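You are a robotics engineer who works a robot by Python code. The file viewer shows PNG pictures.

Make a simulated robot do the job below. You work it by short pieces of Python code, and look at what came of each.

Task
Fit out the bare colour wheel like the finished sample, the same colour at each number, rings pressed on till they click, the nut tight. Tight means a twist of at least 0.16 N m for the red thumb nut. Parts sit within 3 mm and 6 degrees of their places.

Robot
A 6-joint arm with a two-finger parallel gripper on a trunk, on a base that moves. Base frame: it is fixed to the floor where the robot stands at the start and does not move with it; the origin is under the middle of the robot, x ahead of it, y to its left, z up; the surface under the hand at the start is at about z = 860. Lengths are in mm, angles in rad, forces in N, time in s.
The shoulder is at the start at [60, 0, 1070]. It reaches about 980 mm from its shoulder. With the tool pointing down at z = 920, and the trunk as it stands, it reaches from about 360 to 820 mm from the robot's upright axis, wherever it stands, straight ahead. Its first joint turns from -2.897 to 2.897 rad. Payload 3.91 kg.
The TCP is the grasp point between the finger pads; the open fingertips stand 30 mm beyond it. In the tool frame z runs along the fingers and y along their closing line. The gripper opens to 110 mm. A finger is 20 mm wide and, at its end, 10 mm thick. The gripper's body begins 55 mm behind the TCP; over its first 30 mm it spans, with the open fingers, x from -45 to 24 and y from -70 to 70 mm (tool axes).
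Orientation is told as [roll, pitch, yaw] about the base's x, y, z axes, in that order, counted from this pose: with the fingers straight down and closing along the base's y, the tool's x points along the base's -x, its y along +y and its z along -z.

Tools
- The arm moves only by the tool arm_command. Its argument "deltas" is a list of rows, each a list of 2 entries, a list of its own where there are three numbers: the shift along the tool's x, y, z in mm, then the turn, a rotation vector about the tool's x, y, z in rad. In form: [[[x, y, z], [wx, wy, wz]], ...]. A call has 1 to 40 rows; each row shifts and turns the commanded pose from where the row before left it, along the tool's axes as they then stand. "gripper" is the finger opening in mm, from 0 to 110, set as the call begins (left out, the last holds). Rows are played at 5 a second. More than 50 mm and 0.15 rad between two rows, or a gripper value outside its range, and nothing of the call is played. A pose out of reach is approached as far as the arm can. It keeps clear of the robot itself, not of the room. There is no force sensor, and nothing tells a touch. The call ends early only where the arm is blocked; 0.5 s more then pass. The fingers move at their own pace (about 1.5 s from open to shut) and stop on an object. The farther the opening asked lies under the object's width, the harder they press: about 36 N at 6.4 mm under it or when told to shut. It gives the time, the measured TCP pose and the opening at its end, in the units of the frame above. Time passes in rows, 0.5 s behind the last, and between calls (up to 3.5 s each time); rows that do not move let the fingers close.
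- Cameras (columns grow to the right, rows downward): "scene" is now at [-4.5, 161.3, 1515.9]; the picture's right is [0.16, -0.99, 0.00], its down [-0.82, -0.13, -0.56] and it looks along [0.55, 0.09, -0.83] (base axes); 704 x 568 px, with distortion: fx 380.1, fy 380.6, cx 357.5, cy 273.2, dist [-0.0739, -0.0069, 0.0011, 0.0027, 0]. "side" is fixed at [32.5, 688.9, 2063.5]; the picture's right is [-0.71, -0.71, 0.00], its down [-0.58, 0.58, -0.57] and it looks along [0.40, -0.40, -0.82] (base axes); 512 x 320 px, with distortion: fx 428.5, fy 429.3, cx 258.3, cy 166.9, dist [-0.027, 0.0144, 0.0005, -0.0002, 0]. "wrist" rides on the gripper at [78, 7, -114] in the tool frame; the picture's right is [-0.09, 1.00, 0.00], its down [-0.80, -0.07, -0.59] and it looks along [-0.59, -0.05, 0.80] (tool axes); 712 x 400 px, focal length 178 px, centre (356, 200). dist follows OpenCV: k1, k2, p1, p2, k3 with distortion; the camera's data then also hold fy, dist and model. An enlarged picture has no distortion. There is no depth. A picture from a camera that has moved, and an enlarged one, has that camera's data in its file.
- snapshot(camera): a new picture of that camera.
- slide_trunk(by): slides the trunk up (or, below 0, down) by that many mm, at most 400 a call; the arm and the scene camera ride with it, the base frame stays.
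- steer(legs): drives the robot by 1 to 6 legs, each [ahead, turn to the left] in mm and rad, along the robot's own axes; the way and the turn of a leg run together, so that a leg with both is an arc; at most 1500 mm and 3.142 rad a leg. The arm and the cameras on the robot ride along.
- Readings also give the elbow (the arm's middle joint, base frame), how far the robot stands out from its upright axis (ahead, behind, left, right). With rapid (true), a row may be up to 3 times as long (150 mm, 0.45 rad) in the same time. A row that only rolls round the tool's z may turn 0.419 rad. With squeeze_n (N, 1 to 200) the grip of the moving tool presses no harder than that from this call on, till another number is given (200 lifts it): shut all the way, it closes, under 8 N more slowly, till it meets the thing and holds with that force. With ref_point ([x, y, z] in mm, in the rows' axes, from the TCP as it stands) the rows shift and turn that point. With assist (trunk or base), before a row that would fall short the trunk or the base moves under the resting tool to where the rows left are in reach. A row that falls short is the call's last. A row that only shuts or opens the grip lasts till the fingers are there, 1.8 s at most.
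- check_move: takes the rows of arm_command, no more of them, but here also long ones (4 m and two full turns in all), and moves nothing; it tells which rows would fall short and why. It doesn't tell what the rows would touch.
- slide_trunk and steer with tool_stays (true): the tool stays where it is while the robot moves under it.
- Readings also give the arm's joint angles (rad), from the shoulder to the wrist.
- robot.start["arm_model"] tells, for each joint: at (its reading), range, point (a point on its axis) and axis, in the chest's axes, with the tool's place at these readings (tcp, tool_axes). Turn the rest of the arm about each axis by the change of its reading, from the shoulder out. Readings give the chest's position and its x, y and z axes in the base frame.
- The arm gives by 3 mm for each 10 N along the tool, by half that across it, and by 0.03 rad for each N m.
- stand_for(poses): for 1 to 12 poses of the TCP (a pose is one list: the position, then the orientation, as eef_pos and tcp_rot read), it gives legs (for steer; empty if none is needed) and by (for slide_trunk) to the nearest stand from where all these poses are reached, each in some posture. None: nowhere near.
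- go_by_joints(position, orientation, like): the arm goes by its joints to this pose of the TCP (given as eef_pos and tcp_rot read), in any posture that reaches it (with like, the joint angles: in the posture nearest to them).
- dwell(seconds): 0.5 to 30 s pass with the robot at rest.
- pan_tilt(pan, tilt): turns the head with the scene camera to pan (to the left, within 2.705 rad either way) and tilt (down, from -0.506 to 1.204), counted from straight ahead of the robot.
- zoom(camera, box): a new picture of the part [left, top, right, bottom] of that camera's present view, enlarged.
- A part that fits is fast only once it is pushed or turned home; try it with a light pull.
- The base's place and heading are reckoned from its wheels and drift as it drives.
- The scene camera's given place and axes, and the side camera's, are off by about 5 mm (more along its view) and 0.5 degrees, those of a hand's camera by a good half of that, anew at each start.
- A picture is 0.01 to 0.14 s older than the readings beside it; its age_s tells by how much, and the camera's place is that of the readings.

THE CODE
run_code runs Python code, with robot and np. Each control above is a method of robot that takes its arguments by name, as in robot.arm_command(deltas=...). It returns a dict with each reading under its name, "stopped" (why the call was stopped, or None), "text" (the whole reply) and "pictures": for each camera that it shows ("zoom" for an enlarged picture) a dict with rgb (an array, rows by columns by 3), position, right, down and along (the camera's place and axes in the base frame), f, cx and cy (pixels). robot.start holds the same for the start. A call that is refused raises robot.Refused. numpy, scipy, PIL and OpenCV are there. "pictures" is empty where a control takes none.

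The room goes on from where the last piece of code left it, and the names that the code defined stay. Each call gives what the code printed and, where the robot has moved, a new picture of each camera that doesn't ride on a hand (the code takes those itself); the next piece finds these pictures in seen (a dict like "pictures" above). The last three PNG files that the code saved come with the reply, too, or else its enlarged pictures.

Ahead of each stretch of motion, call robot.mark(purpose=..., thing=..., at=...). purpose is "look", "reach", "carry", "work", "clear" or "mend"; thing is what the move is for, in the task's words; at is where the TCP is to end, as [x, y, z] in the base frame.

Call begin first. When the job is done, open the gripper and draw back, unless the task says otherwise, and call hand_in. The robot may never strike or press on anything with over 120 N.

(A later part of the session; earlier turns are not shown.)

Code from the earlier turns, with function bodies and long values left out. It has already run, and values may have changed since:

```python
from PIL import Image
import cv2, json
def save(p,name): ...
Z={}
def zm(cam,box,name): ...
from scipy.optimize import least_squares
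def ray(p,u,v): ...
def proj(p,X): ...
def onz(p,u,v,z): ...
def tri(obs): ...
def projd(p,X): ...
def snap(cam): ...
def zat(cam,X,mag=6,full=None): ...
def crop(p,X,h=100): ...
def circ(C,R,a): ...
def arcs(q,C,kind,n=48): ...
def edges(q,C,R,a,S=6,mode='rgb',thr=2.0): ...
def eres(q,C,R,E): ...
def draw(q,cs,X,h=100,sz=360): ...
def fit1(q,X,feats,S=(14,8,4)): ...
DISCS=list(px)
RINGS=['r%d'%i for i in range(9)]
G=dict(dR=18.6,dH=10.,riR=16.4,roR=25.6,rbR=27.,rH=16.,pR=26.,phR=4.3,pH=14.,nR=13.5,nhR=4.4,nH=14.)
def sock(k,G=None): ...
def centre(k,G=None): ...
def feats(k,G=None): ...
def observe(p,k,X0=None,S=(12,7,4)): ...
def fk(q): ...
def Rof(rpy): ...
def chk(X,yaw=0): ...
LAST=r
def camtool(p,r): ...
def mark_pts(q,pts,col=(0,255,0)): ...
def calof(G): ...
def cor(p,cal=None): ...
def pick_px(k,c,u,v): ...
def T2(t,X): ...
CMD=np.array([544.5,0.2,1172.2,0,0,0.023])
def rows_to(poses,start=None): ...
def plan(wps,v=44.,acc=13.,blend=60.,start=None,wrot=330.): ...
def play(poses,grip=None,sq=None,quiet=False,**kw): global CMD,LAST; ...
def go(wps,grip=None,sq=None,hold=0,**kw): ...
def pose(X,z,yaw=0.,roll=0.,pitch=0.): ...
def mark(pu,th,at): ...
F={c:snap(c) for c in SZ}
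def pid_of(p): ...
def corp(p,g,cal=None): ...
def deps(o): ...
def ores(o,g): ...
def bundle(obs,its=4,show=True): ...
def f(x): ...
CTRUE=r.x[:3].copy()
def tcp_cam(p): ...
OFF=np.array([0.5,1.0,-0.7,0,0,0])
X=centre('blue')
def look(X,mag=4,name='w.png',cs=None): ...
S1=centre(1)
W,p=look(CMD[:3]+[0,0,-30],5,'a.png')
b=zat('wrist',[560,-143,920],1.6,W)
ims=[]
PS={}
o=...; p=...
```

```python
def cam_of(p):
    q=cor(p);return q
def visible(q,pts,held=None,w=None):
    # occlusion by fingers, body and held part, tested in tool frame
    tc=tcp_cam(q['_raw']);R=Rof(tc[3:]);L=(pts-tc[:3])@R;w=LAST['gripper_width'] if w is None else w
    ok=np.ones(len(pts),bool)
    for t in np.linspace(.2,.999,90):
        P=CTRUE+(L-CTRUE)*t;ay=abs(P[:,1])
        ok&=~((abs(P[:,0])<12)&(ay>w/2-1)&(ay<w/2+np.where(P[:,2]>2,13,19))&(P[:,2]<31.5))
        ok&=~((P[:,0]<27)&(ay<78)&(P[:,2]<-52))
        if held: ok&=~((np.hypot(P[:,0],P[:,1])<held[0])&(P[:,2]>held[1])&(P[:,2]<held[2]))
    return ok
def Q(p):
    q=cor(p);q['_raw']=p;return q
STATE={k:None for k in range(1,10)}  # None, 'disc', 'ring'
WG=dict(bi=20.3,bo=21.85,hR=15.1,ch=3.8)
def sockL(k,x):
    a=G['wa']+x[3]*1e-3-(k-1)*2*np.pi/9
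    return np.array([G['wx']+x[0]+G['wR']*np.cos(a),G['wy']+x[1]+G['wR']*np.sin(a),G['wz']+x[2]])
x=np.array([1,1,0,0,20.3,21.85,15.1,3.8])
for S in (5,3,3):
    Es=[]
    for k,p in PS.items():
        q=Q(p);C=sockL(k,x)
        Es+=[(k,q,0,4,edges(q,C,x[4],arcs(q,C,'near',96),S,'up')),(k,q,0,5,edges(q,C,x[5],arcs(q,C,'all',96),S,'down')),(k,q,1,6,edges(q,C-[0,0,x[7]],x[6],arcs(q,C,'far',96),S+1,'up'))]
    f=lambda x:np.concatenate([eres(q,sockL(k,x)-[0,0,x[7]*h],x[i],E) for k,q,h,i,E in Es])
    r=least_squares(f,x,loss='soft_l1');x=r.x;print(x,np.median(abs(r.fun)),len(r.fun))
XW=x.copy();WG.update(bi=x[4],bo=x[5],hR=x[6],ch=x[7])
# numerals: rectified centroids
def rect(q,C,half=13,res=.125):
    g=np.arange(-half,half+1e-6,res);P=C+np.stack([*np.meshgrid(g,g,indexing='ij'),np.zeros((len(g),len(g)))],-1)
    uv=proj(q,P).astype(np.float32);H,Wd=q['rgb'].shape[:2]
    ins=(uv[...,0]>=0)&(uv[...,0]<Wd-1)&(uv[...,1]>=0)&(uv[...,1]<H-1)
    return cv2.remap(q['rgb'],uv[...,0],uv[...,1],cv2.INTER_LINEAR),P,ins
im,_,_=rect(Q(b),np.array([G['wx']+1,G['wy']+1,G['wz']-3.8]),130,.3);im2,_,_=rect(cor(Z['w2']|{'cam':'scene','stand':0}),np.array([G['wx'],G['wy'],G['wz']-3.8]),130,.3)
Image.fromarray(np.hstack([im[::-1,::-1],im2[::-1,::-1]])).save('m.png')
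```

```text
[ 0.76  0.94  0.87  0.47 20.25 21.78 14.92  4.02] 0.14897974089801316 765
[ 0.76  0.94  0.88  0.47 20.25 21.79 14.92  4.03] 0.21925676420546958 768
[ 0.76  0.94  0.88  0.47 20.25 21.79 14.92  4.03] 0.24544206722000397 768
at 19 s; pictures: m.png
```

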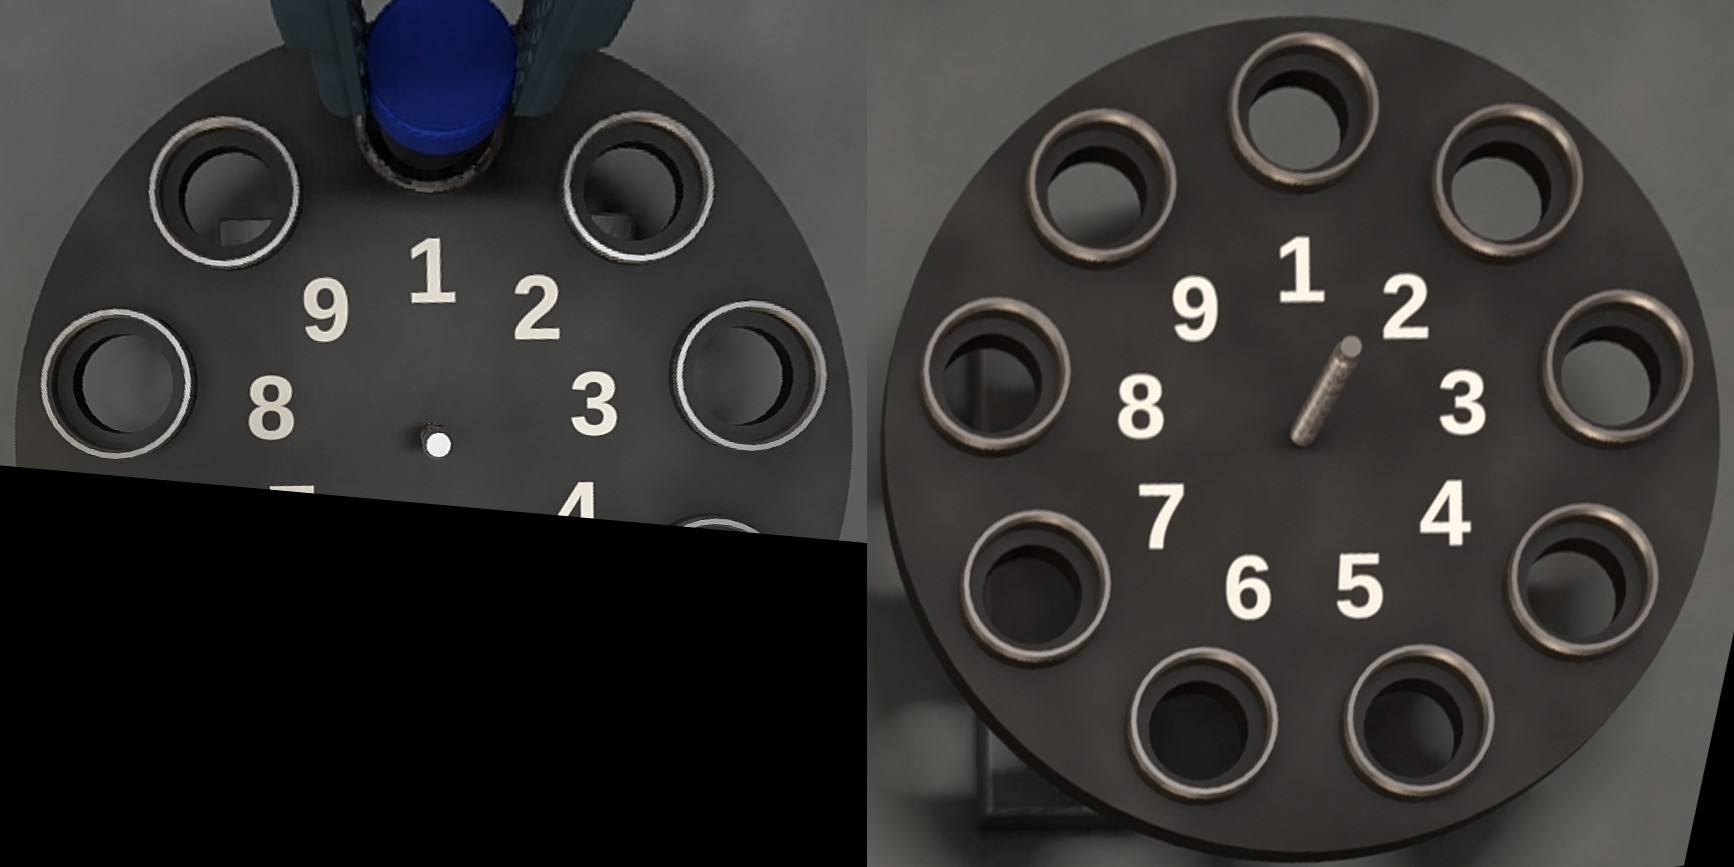

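```python
RTOP=11.5   # ring top above collar top (guess until one is on)
def clear_of_wheel_parts(q,pts,skip=None):
    ok=np.ones(len(pts),bool);o=q['position']
    for k,s in STATE.items():
        if s is None or (k==skip and s=='ring'):continue
        C=centre(k);R,top=(19.6,8.6) if s=='disc' else (28.5,RTOP+1)
        for z in np.linspace(C[2]+.5,C[2]+top,6):
            t=(z-pts[:,2])/(o[2]-pts[:,2]);P=pts+(o-pts)*t[:,None]
            ok&=~((t>0)&(np.hypot(*(P[:,:2]-C[:2]).T)<R))
    return ok
def fitmag(W,C,R):
    uv=proj(cor(W),circ(C,R,np.linspace(0,6.28,24)));d=uv.max(0)-uv.min(0)
    return float(np.clip(min(712/d[0],400/d[1])/1.3,1.5,6)),uv
def wheel_local(W,held=None,ks=range(1,10),show=None,wa_sd=8.):
    qw=Q(W);items=[]
    for k in ks:
        C=centre(k)
        if (C-qw['position'])@qw['along']<60 or np.linalg.norm(C-qw['position'])>290:continue
        fs=[(0,WG['bi'],'near','up'),(0,WG['bo'],'all','down')] if STATE[k]!='ring' else [(RTOP,G['riR'],'near','rgb'),(RTOP,G['roR'],'all','down')]
        mag,uv=fitmag(W,C+[0,0,fs[1][0]],fs[1][1])
        if ((uv[:,0]>0)&(uv[:,0]<712)&(uv[:,1]>0)&(uv[:,1]<400)).sum()<8:continue
        ar=[]
        for dz,R,kd,md in fs:
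            a=arcs(qw,C,kd,72);pts=circ(C+[0,0,dz],R,a);ar.append(a[visible(qw,pts,held)&clear_of_wheel_parts(qw,pts,k)])
        if len(ar[1])<12:continue
        items.append((k,Q(zat('wrist',C+[0,0,fs[1][0]],mag,W)),fs,ar))
    x=np.zeros(4)
    for S,coarse in ((22,1),(10,1),(5,0),(3,0)):
        Es=[]
        for k,q,fs,ar in items:
            C=sockL(k,x)
            for j,((dz,R,kd,md),a) in enumerate(zip(fs,ar)):
                if len(a)==0:continue
                if coarse and STATE[k]!='ring':
                    if j==0:continue
                    R,md=21.0,'ridge'
                Es.append((k,q,dz,R,edges(q,C+[0,0,dz],R,a,S,md)))
        def f(x): return np.r_[np.concatenate([eres(q,sockL(k,x)+[0,0,dz],R,E) for k,q,dz,R,E in Es]),x[2]/.5,x[3]/wa_sd]
        r=least_squares(f,x,loss='cauchy',f_scale=max(.7,S/6));x=r.x
    print('wheel',x,'med',round(np.median(abs(r.fun)),2),'n',len(r.fun),'in',int((abs(r.fun)<1).sum()),[i[0] for i in items])
    if show:Image.fromarray(np.hstack([draw(q,[(sockL(k,x)+[0,0,dz],R) for dz,R,_,_ in fs],sockL(k,x),200,300) for k,q,fs,ar in items])).save(show)
    return x
def held_disc(W,zt,name=None,col='x'):
    tc=tcp_cam(W);R=Rof(tc[3:]);X=tc[:3]+R@[0,0,zt];p=zat('wrist',X,6,W);q=Q(p)
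    fs=[(5,19.05,'far','chroma' if col!='white' else 'down'),(-5,19.05,'near','chroma' if col!='white' else 'down')]
    for S in(24,12,6,4):
        Es=[]
        for dz,Rr,kd,md in fs:
            a=arcs(q,X,kd,96);L=(circ(X,Rr,a)-X)@R;a=a[abs(L[:,1])<16.5]
            Es.append((dz,Rr,edges(q,X+[0,0,dz],Rr,a,S,md,thr=1.)))
        f=lambda x:np.concatenate([eres(q,np.r_[x,X[2]+dz],Rr,E) for dz,Rr,E in Es])
        r=least_squares(f,X[:2],loss='soft_l1');X[:2]=r.x
    print('held',R.T@(X-tc[:3]),'med',round(np.median(abs(r.fun)),2),'mean',round(r.fun.mean(),2),'n',len(r.fun))
    if name:Image.fromarray(draw(q,[(X+[0,0,dz],Rr) for dz,Rr,_,_ in fs],X,200,500)).save(name)
    return X
x=wheel_local(W,held=(20.5,22,36.5),show='m.png')
Xh=held_disc(W,29.4,'h.png')
print(sockL(1,x)-Xh)
```

```text
wheel [0.77 0.94 0.88 0.55] med 0.23 n 479 in 454 [1, 2, 3, 8, 9]
held [-0.97 -0.11 29.4 ] med 0.28 mean -0.39 n 76
[ -0.41   1.56 -20.9 ]
at 19 s; pictures: m.png, h.png
```

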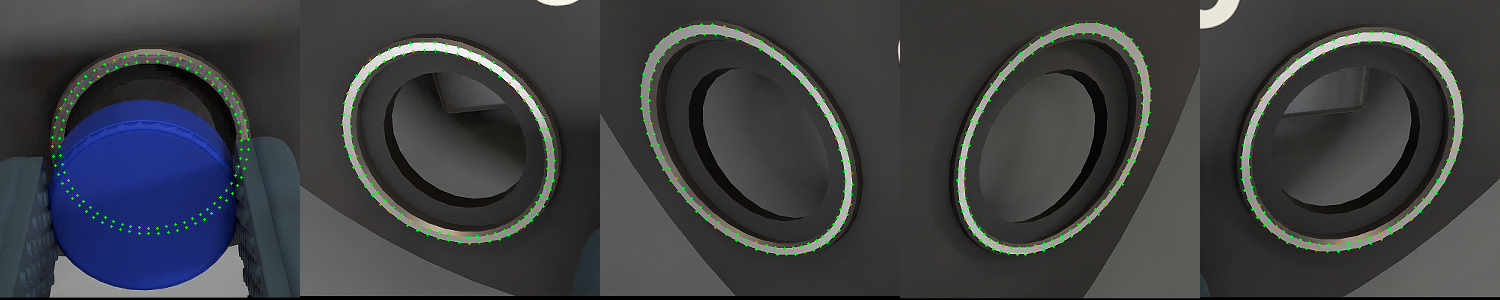

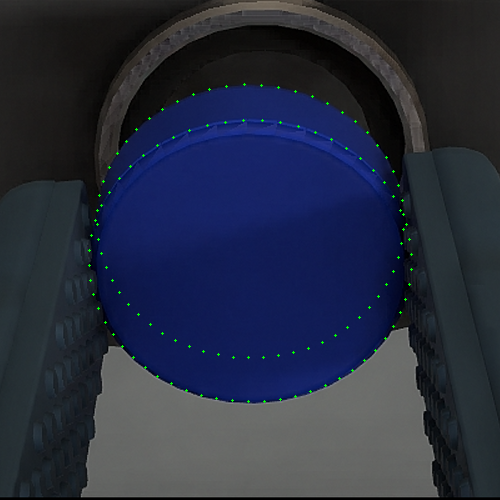

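```python
def descend(d,extra=0.,acc=5,**kw):
    t=CMD.copy();t[:3]+=d;m=t.copy();m[2]=CMD[2]+d[2]*.4;t[2]-=extra
    return go([m,t],blend=4,acc=acc,**kw)
d=sockL(1,x)+[0,0,2]-Xh
descend(d,0.2)
W,p=look(CMD[:3]+[0,0,-30],6,'a.png')
x=wheel_local(W,held=(20.5,22,36.5));Xh=held_disc(W,29.4);print(sockL(1,x)+[0,0,2]-Xh)
F['side']=snap('side');save(zat('side',centre(1),6,F['side']),'b.png')
```

```text
t 20.3 n 4 cmd [ 637.73 -141.35  951.6     0.      0.      0.  ] err [-0.1  1.4 -1.3] [-3.  0. -3.] w 35.9 trunk 115.0 stop None
cam err [ 1.07  2.17 -0.37] [-1.88  1.3  -2.19]
wheel [ 1.04  2.22  1.17 -1.19] med 0.24 n 462 in 448 [1, 2, 3, 8, 9]
held [-1.33 -0.32 29.4 ] med 1.32 mean 0.18 n 73
[-0.4  -0.24  0.86]
at 20 s; pictures: scene, side, a.png, b.png
```

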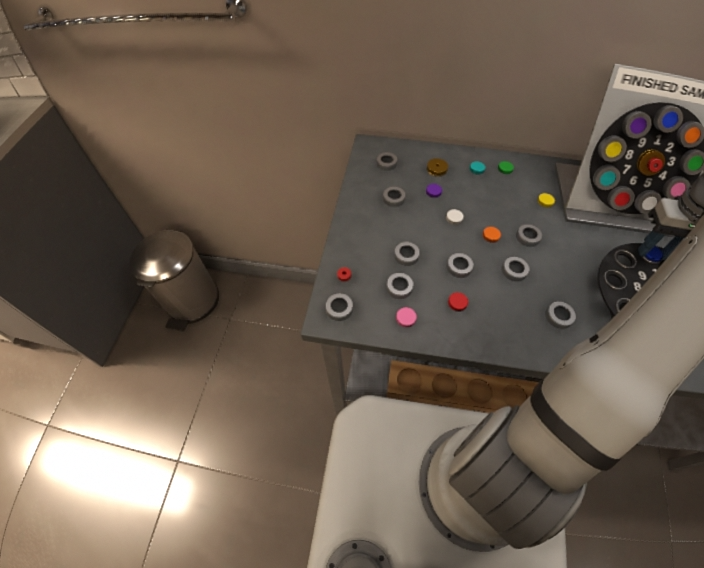

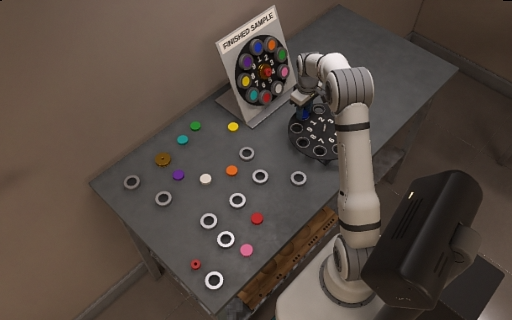

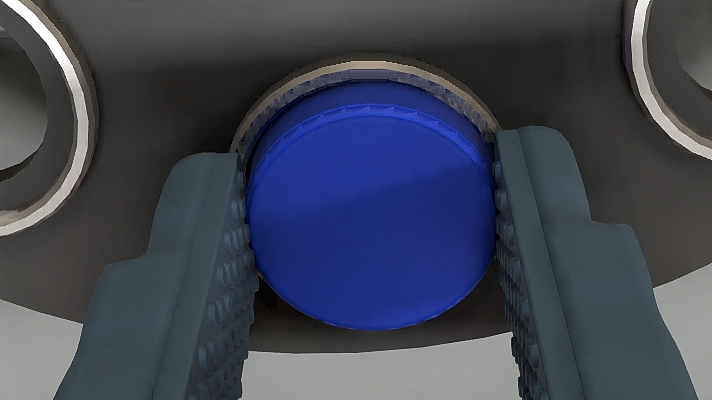

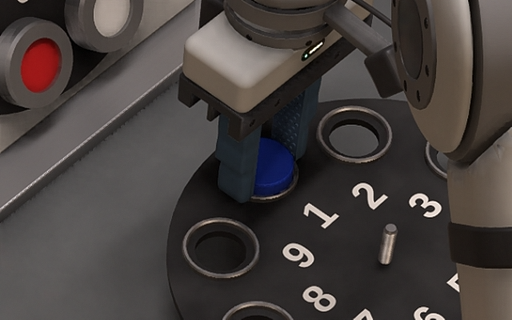

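```python
OFF=np.array([0.,0.5,-0.6,0,0,0])
NAME={k:k+' disc' for k in DISCS};NAME.update({k:'ring' for k in RINGS});NAME.update(pulley='brass pulley',nut='red thumb nut')
def let_go(thing,w):
    mark('clear',thing,CMD);play([CMD.copy()],grip=w)
def measure_part(k,name=None,S=(30,14,7,4)):
    W=snap('wrist');X=centre(k);mag,_=fitmag(W,X,30);p=zat('wrist',X,min(mag,5),W);q=Q(p);X=X.copy();fs=feats(k)
    if k=='white':fs=[(dz,R,kd,'rgb') for dz,R,kd,md in fs]
    for s in S:
        Es=[]
        for dz,R,kd,md in fs:
            a=arcs(q,X,kd,72);a=a[visible(q,circ(X+[0,0,dz],R,a))];Es.append((dz,R,edges(q,X+[0,0,dz],R,a,s,md)))
        r=least_squares(lambda x:np.concatenate([eres(q,np.r_[x,X[2]+dz],R,E) for dz,R,E in Es]),X[:2],loss='soft_l1');X[:2]=r.x
    tc=tcp_cam(W);med=np.median(abs(r.fun));n=len(r.fun)
    print(k,'seen-model',(X-centre(k))[:2],'rel tcp',X-tc[:3],'camerr',(tc-CMD)[:3],'med',round(med,2),'n',n)
    if name:Image.fromarray(draw(q,[(X+[0,0,dz],R) for dz,R,_,_ in fs],X,200,400)).save(name)
    return X,tc,(med<2.2 and n>35 and np.linalg.norm((X-centre(k))[:2])<3.5)
def reach(k,yaw=0.,zh=915,grip=52,via=[],zt=1000,zg=895):
    X=centre(k);mark('reach',NAME[k],pose(X,zg))
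    go([pose(CMD,zt,CMD[5])]+via+[pose(X,zt-25,yaw)-OFF,pose(X,zh,yaw)-OFF],grip=grip,blend=70)
    return measure_part(k,'part.png')
STATE[1]='disc'
let_go('blue disc',52)
m=reach('orange');print(m[2])
F['scene']=snap('scene');F['side']=snap('side');save(zat('side',centre(1),6,F['side']),'b.png')
```

```text
t 21.1 n 1 cmd [ 637.73 -141.35  951.6     0.      0.      0.  ] err [-0.9  3.4 -0.9] [-1.  0. -3.] w 51.9 trunk 115.0 stop None
t 24.2 n 13 cmd [674.37 175.57 915.6    0.     0.     0.  ] err [ 0.9  2.  -3.2] [-1.  0. -3.] w 51.9 trunk 115.0 stop None
orange seen-model [0.27 0.2 ] rel tcp [ -0.28  -0.5  -42.41] camerr [ 0.55  1.2  -2.22] med 0.75 n 72
True
at 24 s; pictures: scene, side, part.png, b.png
```

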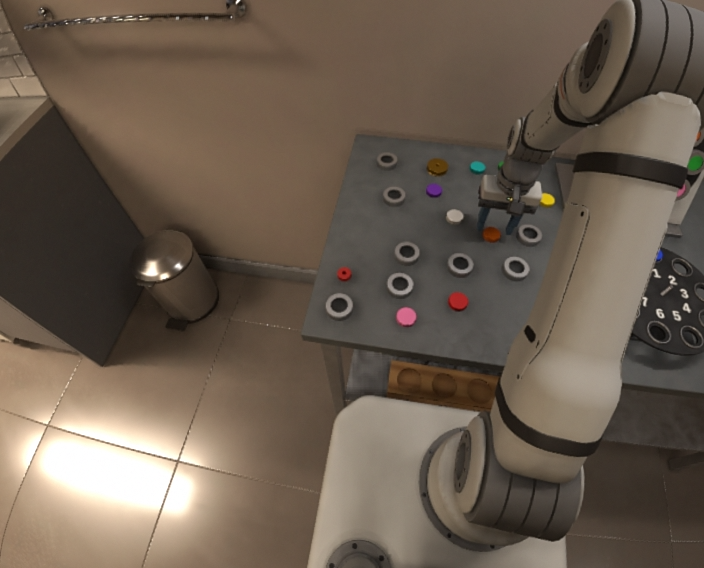

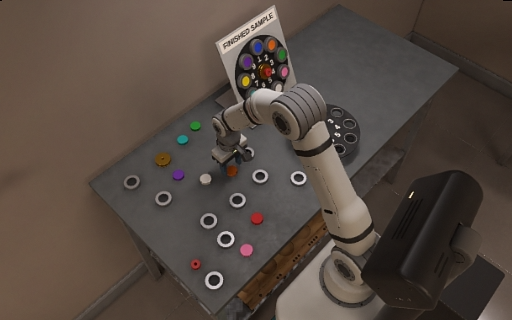

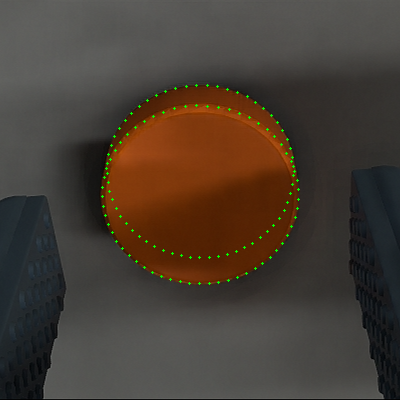

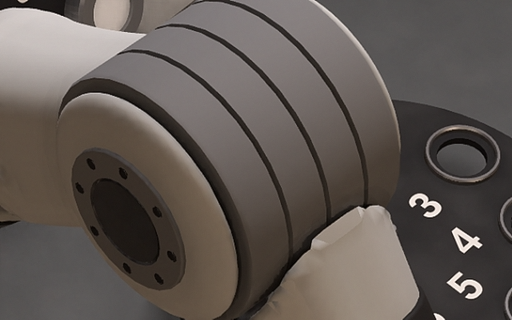

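```python
def actual(W=None):
    W=W or snap('wrist');return (tcp_cam(W)[:3]+np.array(LAST['eef_pos']))/2
def grasp(k,m,zg,sq=20,wmin=30):
    X,tc,ok=m;assert ok
    d=np.r_[(X-tc[:3])[:2]*.7,0];d[2]=zg+0.9-CMD[2]
    descend(d,acc=7)
    m2=measure_part(k,None,S=(14,7,4));z1=(m2[1][2]+LAST['eef_pos'][2])/2
    assert m2[2] and np.linalg.norm((m2[0]-m2[1][:3])[:2])<3,'part not centred'
    play([CMD.copy()],grip=0,sq=sq);z2=actual()[2];print('z at grasp',round(z1,1),round(z2,1))
    assert LAST['gripper_width']>wmin
    return (z1+z2)/2
def carry_disc(k,n,zg,via=[],yaw=0.):
    S=centre(n);mark('carry','%s to number %d'%(NAME[k],n),pose(S,951))
    go([pose(CMD,985,CMD[5])]+via+[pose(S,1000,yaw)-OFF,pose(S,966,yaw)-OFF],blend=70)
    zt=zg-(G['tz']+6)
    W=snap('wrist');x=wheel_local(W,held=(20.5,zt-7.5,zt+7),show='m.png');Xh=held_disc(W,zt,'h.png',k);d=sockL(n,x)+[0,0,2]-Xh;print('corr',d)
    return d,zt
zg=grasp('orange',m,895.3)
d,zt=carry_disc('orange',2,zg)
W=snap('wrist');save(zat('wrist',centre(1),5,W),'a.png')
```

```text
t 25.3 n 4 cmd [674.17 175.22 896.2    0.     0.     0.  ] err [-0.3  1.9 -0.7] [-1.  0. -3.] w 51.9 trunk 115.0 stop None
orange seen-model [1.2  1.18] rel tcp [  0.55  -0.62 -25.4 ] camerr [0.84 2.65 0.16] med 1.03 n 72
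t 26.7 n 1 cmd [674.17 175.22 896.2    0.     0.     0.  ] err [ 0.2  1.9 -0.7] [-1.  0. -3.] w 35.5 trunk 115.0 stop None
z at grasp 895.9 896.0
t 30.1 n 15 cmd [ 617.36 -203.21  966.6     0.      0.      0.  ] err [ 0.3  0.6 -2. ] [-1.  2. -3.] w 35.5 trunk 115.0 stop None
wheel [ 0.49  1.7   0.35 -0.59] med 0.22 n 483 in 458 [1, 2, 3, 4, 8, 9]
held [ 0.39  0.01 29.49] med 0.28 mean 0.2 n 76
corr [  1.23   1.71 -14.02]
at 30 s; pictures: scene, side, m.png, h.png, a.png
```

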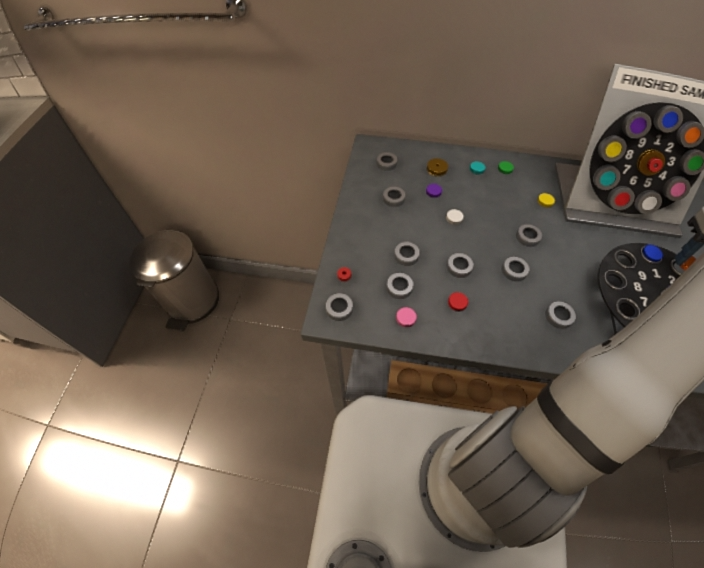

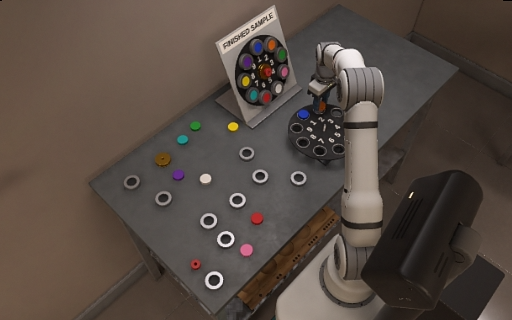

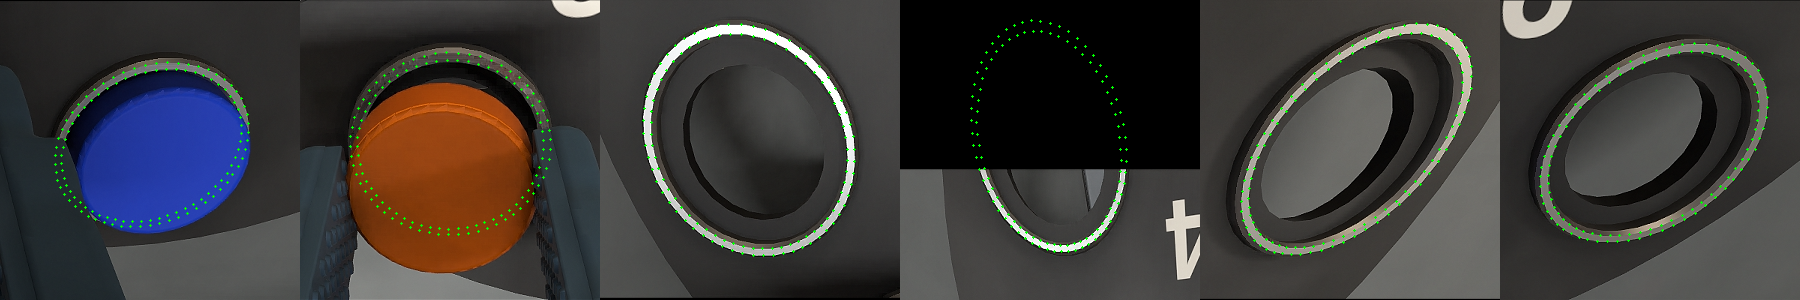

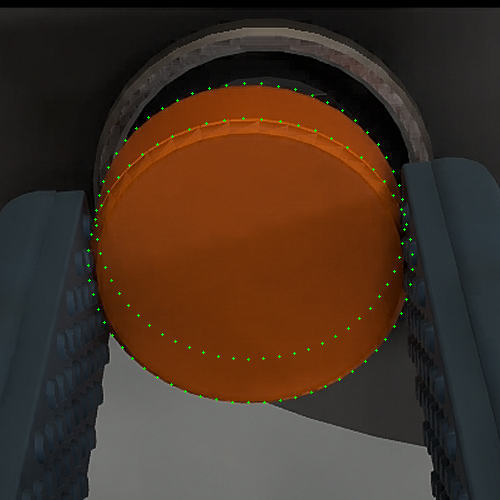

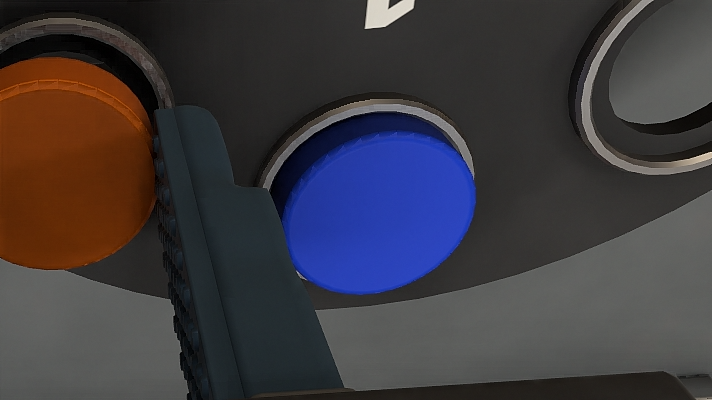

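```python
def seated(W,x,n,col):
    C=sockL(n,x)+[0,0,7];mag,_=fitmag(W,C,22);q=Q(zat('wrist',C,mag,W));X=C.copy()
    for S in(10,5,3):
        a=arcs(q,X,'far',96);a=a[visible(q,circ(X,19.05,a),(20.5,22,37))];E=edges(q,X,19.05,a,S,'chroma' if col!='white' else 'down',1.)
        r=least_squares(lambda x:eres(q,np.r_[x,X[2]],19.05,E),X[:2],loss='soft_l1');X[:2]=r.x
    print('seated',n,col,(X-C)[:2],'n',len(r.fun),'med',round(np.median(abs(r.fun)),2))
x=wheel_local(W,held=(20.5,22,37));seated(W,x,1,'blue')
def seat_disc(k,n,d,zt):
    assert np.linalg.norm(d[:2])<4.5 and -20<d[2]<-9
    descend(d,0.0)
    W=snap('wrist');x=wheel_local(W,held=(20.5,zt-7.5,zt+7));tc=tcp_cam(W);left=(sockL(n,x)[2]+2)-(tc[2]-zt);print('height left',round(left,2));seated(W,x,n,k)
    p=zat('wrist',centre(n),6,W);save(p,'seat.png')
    assert left>-1.6,'not down'
    STATE[n]='disc';let_go(NAME[k],52)
seat_disc('orange',2,d,zt)
X=centre('green')
print(robot.check_move(deltas=rows_to(plan([pose(CMD,1000),pose([690,120],1000),pose(X,975),pose(X,895)])))['text'])
```

```text
wheel [ 0.49  1.7   0.35 -0.59] med 0.23 n 482 in 458 [1, 2, 3, 4, 8, 9]
seated 1 blue [-0.17  0.6 ] n 36 med 0.21
t 31.2 n 4 cmd [ 618.59 -201.51  952.58    0.      0.      0.  ] err [-1.1  0.4  0.5] [-3.  0. -3.] w 35.5 trunk 115.0 stop None
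wheel [ 0.76  0.6   0.9  -1.86] med 0.24 n 458 in 435 [1, 2, 3, 4, 8, 9]
height left -2.19
Traceback (most recent call last):
  File "code34", line 16, in <module>
    seat_disc('orange',2,d,zt)
    ~~~~~~~~~^^^^^^^^^^^^^^^^^
  File "code34", line 12, in seat_disc
    W=snap('wrist');x=wheel_local(W,held=(20.5,zt-7.5,zt+7));tc=tcp_cam(W);left=(sockL(n,x)[2]+2)-(tc[2]-zt);print('height left',round(left,2));seated(W,x,n,k)
                                                                                                                                                ~~~~~~^^^^^^^^^
  File "code34", line 5, in seated
    a=arcs(q,X,'far',96);a=a[visible(q,circ(X,19.05,a),(20.5,22,37))];E=edges(q,X,19.05,a,S,'chroma' if col!='white' else 'down',1.)
                                                                        ~~~~~^^^^^^^^^^^^^^^^^^^^^^^^^^^^^^^^^^^^^^^^^^^^^^^^^^^^^^^
  File "code7", line 24, in edges
    prof=prof+cv2.remap(img,P[...,0].astype(np.float32),P[...,1].astype(np.float32),cv2.INTER_LINEAR,borderMode=cv2.BORDER_REPLICATE)/3
              ~~~~~~~~~^^^^^^^^^^^^^^^^^^^^^^^^^^^^^^^^^^^^^^^^^^^^^^^^^^^^^^^^^^^^^^^^^^^^^^^^^^^^^^^^^^^^^^^^^^^^^^^^^^^^^^^^^^^^^^
cv2.error: OpenCV(4.12.0) /io/opencv/modules/imgproc/src/imgwarp.cpp:1703: error: (-215:Assertion failed) !_map1.empty() in function 'remap'
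at 31 s; pictures: scene, side, 324_zoom.png, 325_zoom.png, 326_zoom.png
```

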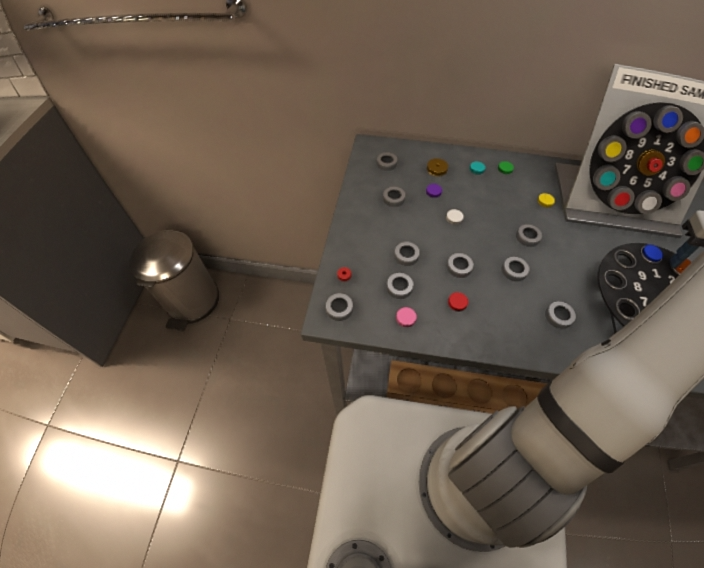

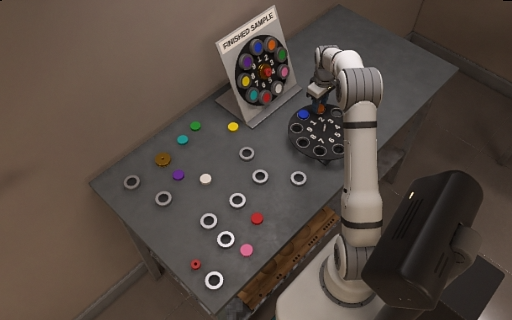

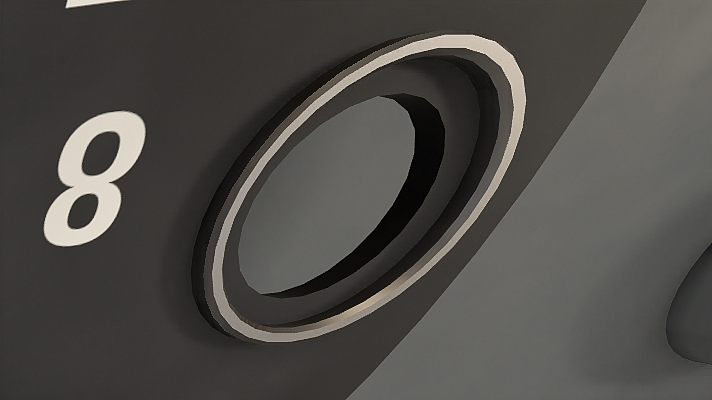

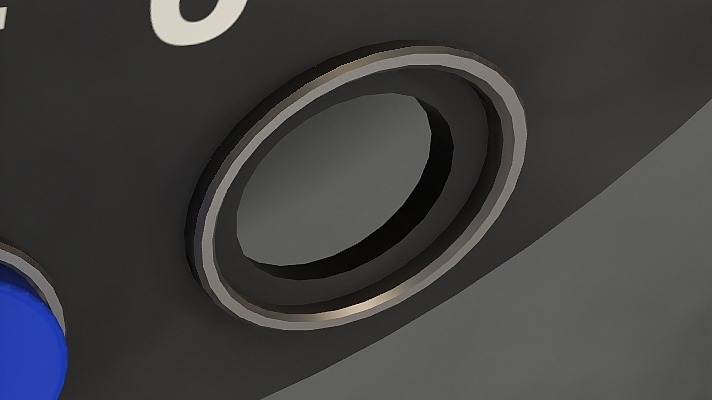

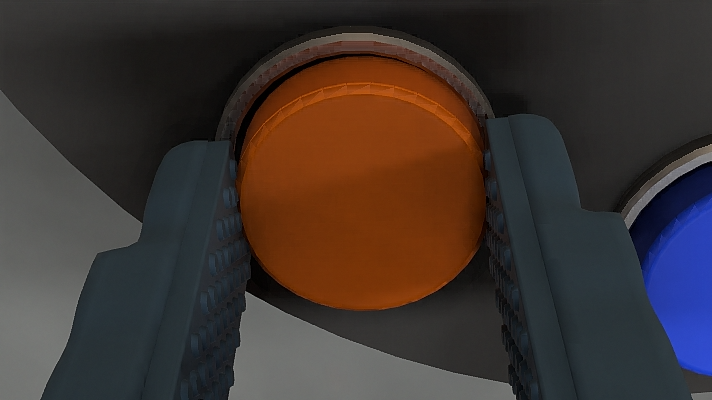

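```python
def far_top(W,X,col):
    mag,_=fitmag(W,X,22);q=Q(zat('wrist',X,mag,W));X=X.copy();tc=tcp_cam(W)
    for S in(10,5,3):
        a=arcs(q,X,'far',96);a=a[visible(q,circ(X,19.05,a))];E=edges(q,X,19.05,a,S,'chroma' if col!='white' else 'down',1.)
        r=least_squares(lambda x:eres(q,np.r_[x,X[2]],19.05,E),X[:2],loss='soft_l1');X[:2]=r.x
    return X,len(r.fun),np.median(abs(r.fun))
def status(n,k,zt):
    W=snap('wrist');x=wheel_local(W,held=(20.5,zt-7.5,zt+7));tc=tcp_cam(W);S=sockL(n,x)
    X,nn,med=far_top(W,np.r_[tc[:2],tc[2]-zt+5],k);d=S+[0,0,7]-X
    print('to go',d,'n',nn,'med',round(med,2),'| tcp-cmd in wheel frame',tc[:3]-(S-centre(n))-CMD[:3]);save(zat('wrist',centre(n),6,W),'seat.png')
    return d
d=status(2,'orange',zt)
```

```text
wheel [ 0.76  0.6   0.9  -1.87] med 0.24 n 457 in 435 [1, 2, 3, 4, 8, 9]
to go [ 0.02 -0.83 -2.19] n 37 med 0.47 | tcp-cmd in wheel frame [-1.05 -0.33  0.61]
at 31 s; pictures: seat.png
```

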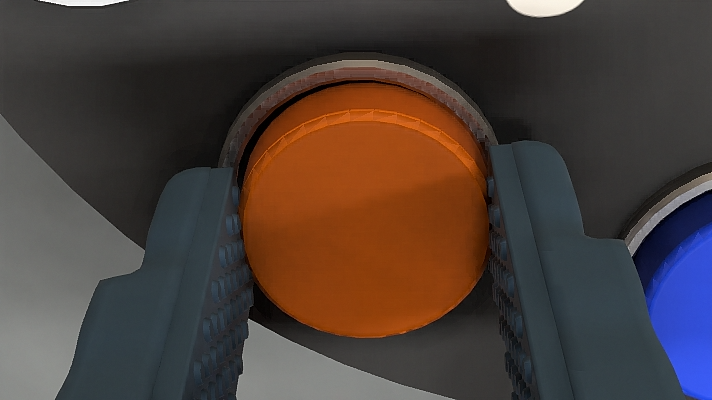

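```python
t=CMD.copy();t[:3]+=[0,-0.7,-1.6];play([t])
d=status(2,'orange',zt)
assert d[2]>-1.5
STATE[2]='disc';let_go('orange disc',52)
X=centre('green')
print(robot.check_move(deltas=rows_to(plan([pose(CMD,1000),pose([690,125],1000),pose(X,975),pose(X,895)])))['text'])
```

```text
t 31.7 n 1 cmd [ 618.59 -202.21  950.98    0.      0.      0.  ] err [-0.7  2.3  1.5] [-3.  0. -3.] w 35.5 trunk 115.0 stop None
wheel [ 0.69  0.86  1.07 -1.5 ] med 0.23 n 455 in 437 [1, 2, 3, 4, 8, 9]
to go [-0.03 -0.61 -0.09] n 37 med 0.27 | tcp-cmd in wheel frame [-0.98  0.15  0.12]
t 32.4 n 1 cmd [ 618.59 -202.21  950.98    0.      0.      0.  ] err [-0.2  2.  -0.8] [-3.  0. -1.] w 52.3 trunk 115.0 stop None
every row is in reach
at 32 s; pictures: scene, side, seat.png
```

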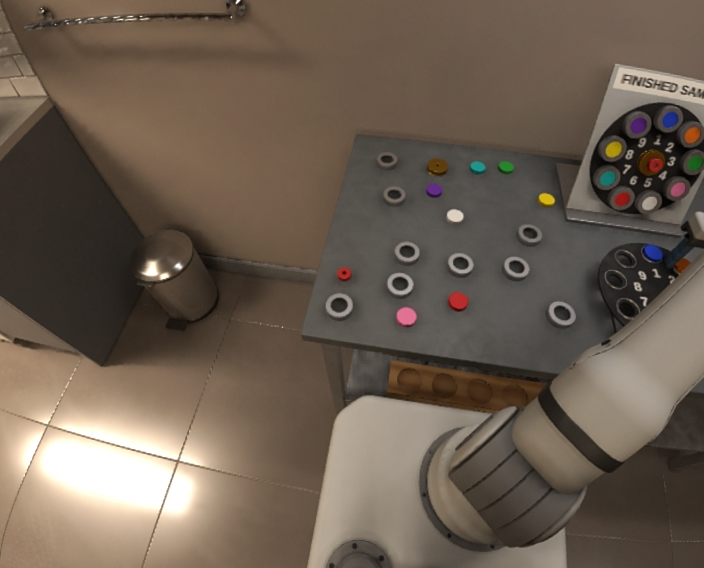

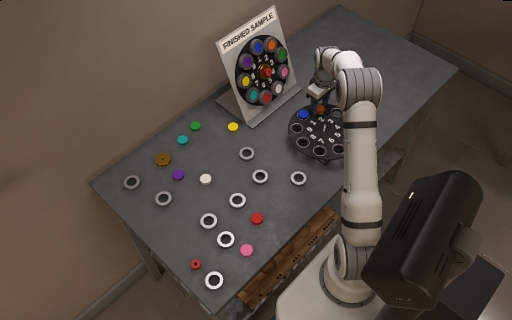

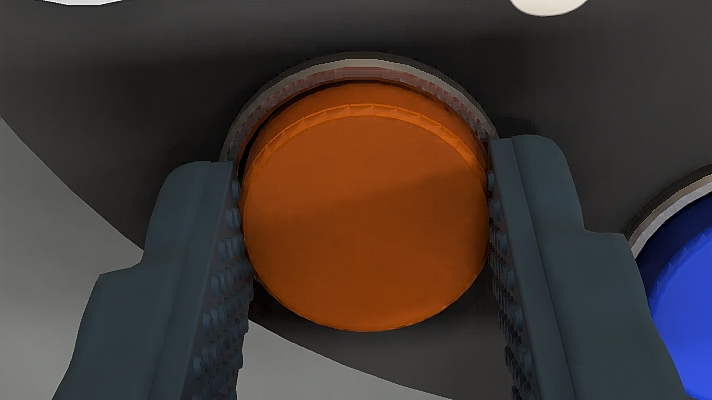

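```python
_plan=plan
def plan(wps,soft=True,start=None,**kw):
    ps=_plan(wps,start=start,**kw);s=CMD if start is None else start
    if not soft:return ps
    A=np.array([s,s]+ps+[ps[-1]]);B=.5*A[2:]+.5*A[1:-1]
    return list(B)
def descend(d,extra=0.,acc=5,**kw):
    t=CMD.copy();t[:3]+=d;m=t.copy();m[2]=CMD[2]+d[2]*.4;t[2]-=extra
    return go([m,t],blend=4,acc=acc,soft=False,**kw)
m=reach('green',via=[pose([690,125],1000)])
zg=grasp('green',m,895.3)
d,zt=carry_disc('green',3,zg,via=[pose([700,130],1000)])
```

```text
t 36.7 n 19 cmd [910.37 134.11 915.6    0.     0.     0.  ] err [ 0.3 -0.1 -2.2] [-3.  0. -1.] w 52.3 trunk 115.0 stop None
green seen-model [-0.11  0.32] rel tcp [ -0.25   1.36 -44.39] camerr [ 0.14 -0.54 -0.24] med 1.03 n 72
t 37.8 n 4 cmd [910.19 135.06 896.2    0.     0.     0.  ] err [ 0.   2.3 -2. ] [-3.  0. -1.] w 52.3 trunk 115.0 stop None
green seen-model [0.85 0.46] rel tcp [  0.27  -0.71 -24.58] camerr [ 0.75  0.72 -0.65] med 0.75 n 72
t 39.4 n 1 cmd [910.19 135.06 896.2    0.     0.     0.  ] err [-0.1  1.  -1.5] [-3.  2. -1.] w 35.9 trunk 115.0 stop None
z at grasp 894.9 895.3
t 43.8 n 20 cmd [ 561.98 -236.11  966.6     0.      0.      0.  ] err [-0.7  1.   0. ] [-3.  2. -1.] w 35.9 trunk 115.0 stop None
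wheel [1.15 1.04 2.05 1.25] med 0.27 n 614 in 570 [1, 2, 3, 4, 5, 6, 7, 8, 9]
held [ 0.49 -0.07 28.63] med 0.32 mean -0.26 n 76
corr [  1.71   0.91 -15.99]
at 44 s; pictures: scene, side, part.png, h.png
```

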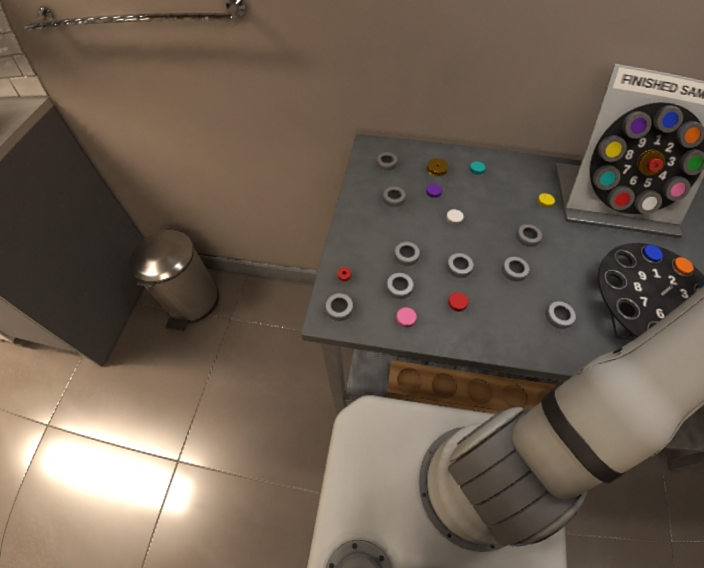

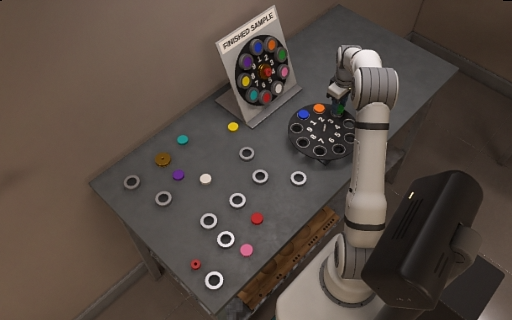

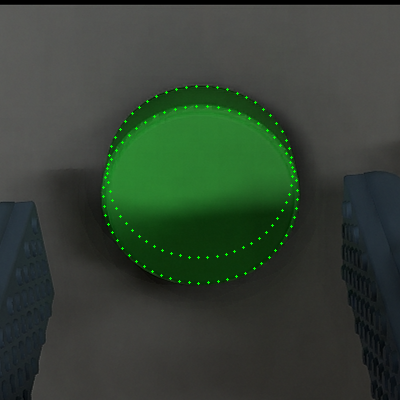

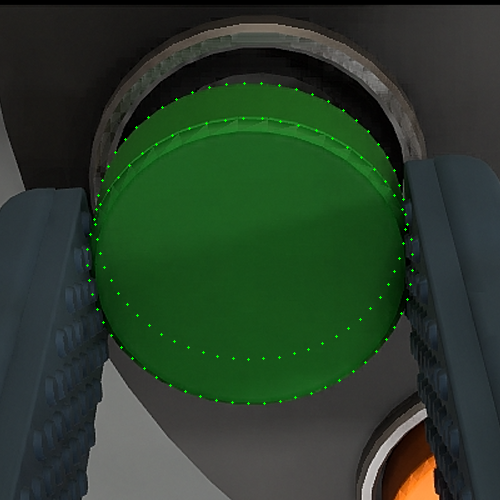

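```python
def seat_disc(k,n,d,zt):
    assert np.linalg.norm(d[:2])<4.5 and -21<d[2]<-9
    d=d*[.85,.85,1];descend(d,0.4)
    e=status(n,k,zt)
    assert e[2]>-1.7 and np.linalg.norm(e[:2])<1.6,'not down'
    STATE[n]='disc';let_go(NAME[k],52)
seat_disc('green',3,d,zt)
X=centre('pink');print(X)
print(robot.check_move(deltas=rows_to(plan([pose(CMD,1000),pose(X,975),pose(X,893)])))['text'])
```

```text
t 45.0 n 4 cmd [ 563.43 -235.34  950.21    0.      0.      0.  ] err [1.  1.4 0.5] [-3.  3.  1.] w 35.9 trunk 115.0 stop None
wheel [ 1.02  1.24  1.1  -0.27] med 0.24 n 513 in 491 [3, 4, 5, 6, 7, 8, 9]
to go [-0.75 -0.32  0.44] n 38 med 0.27 | tcp-cmd in wheel frame [-0.14  0.31 -0.5 ]
t 45.5 n 1 cmd [ 563.43 -235.34  950.21    0.      0.      0.  ] err [1.2 1.5 0.2] [-3.  3.  1.] w 52.0 trunk 115.0 stop None
[434.81 341.98 870.97]
every row is in reach
at 46 s; pictures: scene, side, seat.png
```

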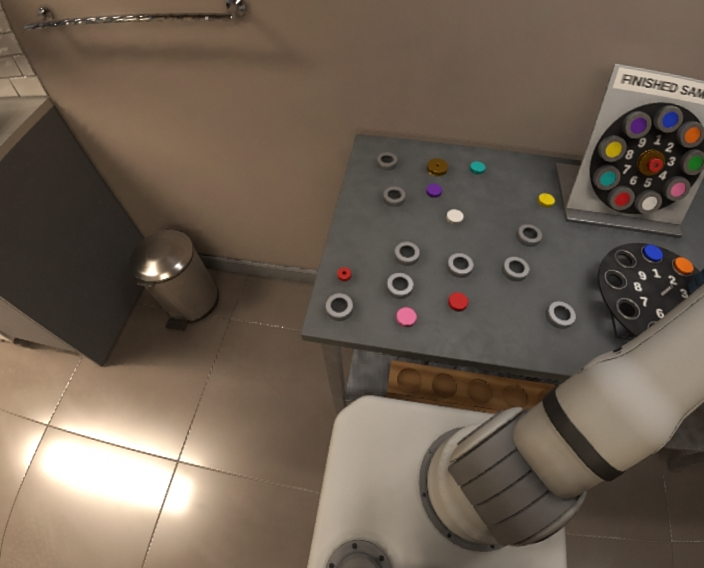

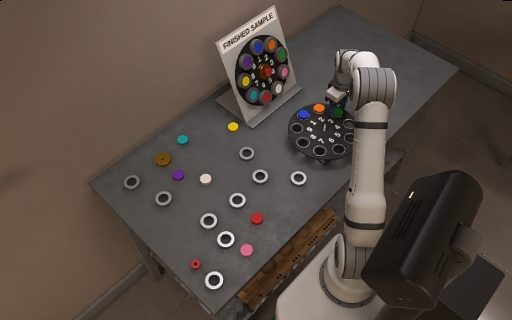

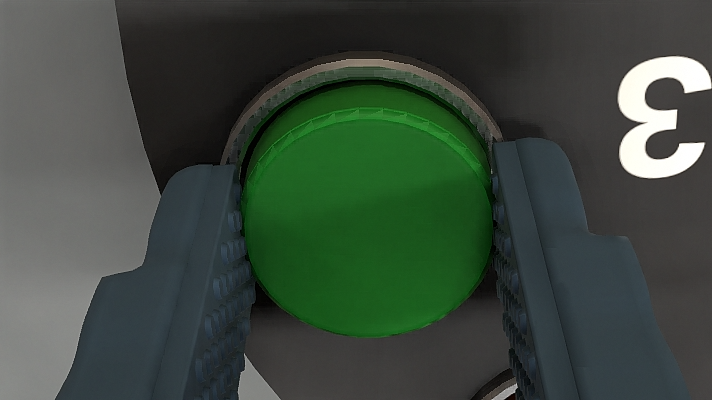

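```python
m=reach('pink')
zg=grasp('pink',m,895.3)
d,zt=carry_disc('pink',4,zg,via=[pose([480,150],1000)])
```

```text
t 49.9 n 20 cmd [434.81 341.48 915.6    0.     0.     0.  ] err [ 1.5  0.7 -2. ] [-3.  4.  1.] w 52.0 trunk 115.0 stop None
pink seen-model [ 0.68 -0.53] rel tcp [  0.22  -0.89 -44.85] camerr [0.47 0.86 0.22] med 1.28 n 72
t 51.1 n 4 cmd [434.96 340.86 896.2    0.     0.     0.  ] err [ 1.3  0.9 -1.4] [-3.  4.  1.] w 52.0 trunk 115.0 stop None
pink seen-model [-0.25 -1.47] rel tcp [ -1.26   0.21 -23.12] camerr [ 0.86 -0.56 -2.11] med 0.29 n 72
t 52.3 n 1 cmd [434.96 340.86 896.2    0.     0.     0.  ] err [ 1.4  0.9 -1. ] [-3.  4. -1.] w 35.5 trunk 115.0 stop None
z at grasp 894.4 894.9
t 56.8 n 20 cmd [ 498.41 -225.71  966.6     0.      0.      0.  ] err [ 0.8  3.1 -1.9] [1. 3. 1.] w 35.4 trunk 115.0 stop None
wheel [ 1.04  1.76  1.17 -0.64] med 0.25 n 478 in 456 [3, 4, 5, 6, 7, 8]
held [ 1.3   0.01 28.19] med 0.51 mean 0.62 n 75
corr [  1.16  -0.55 -15.53]
at 57 s; pictures: scene, side, part.png, m.png, h.png
```

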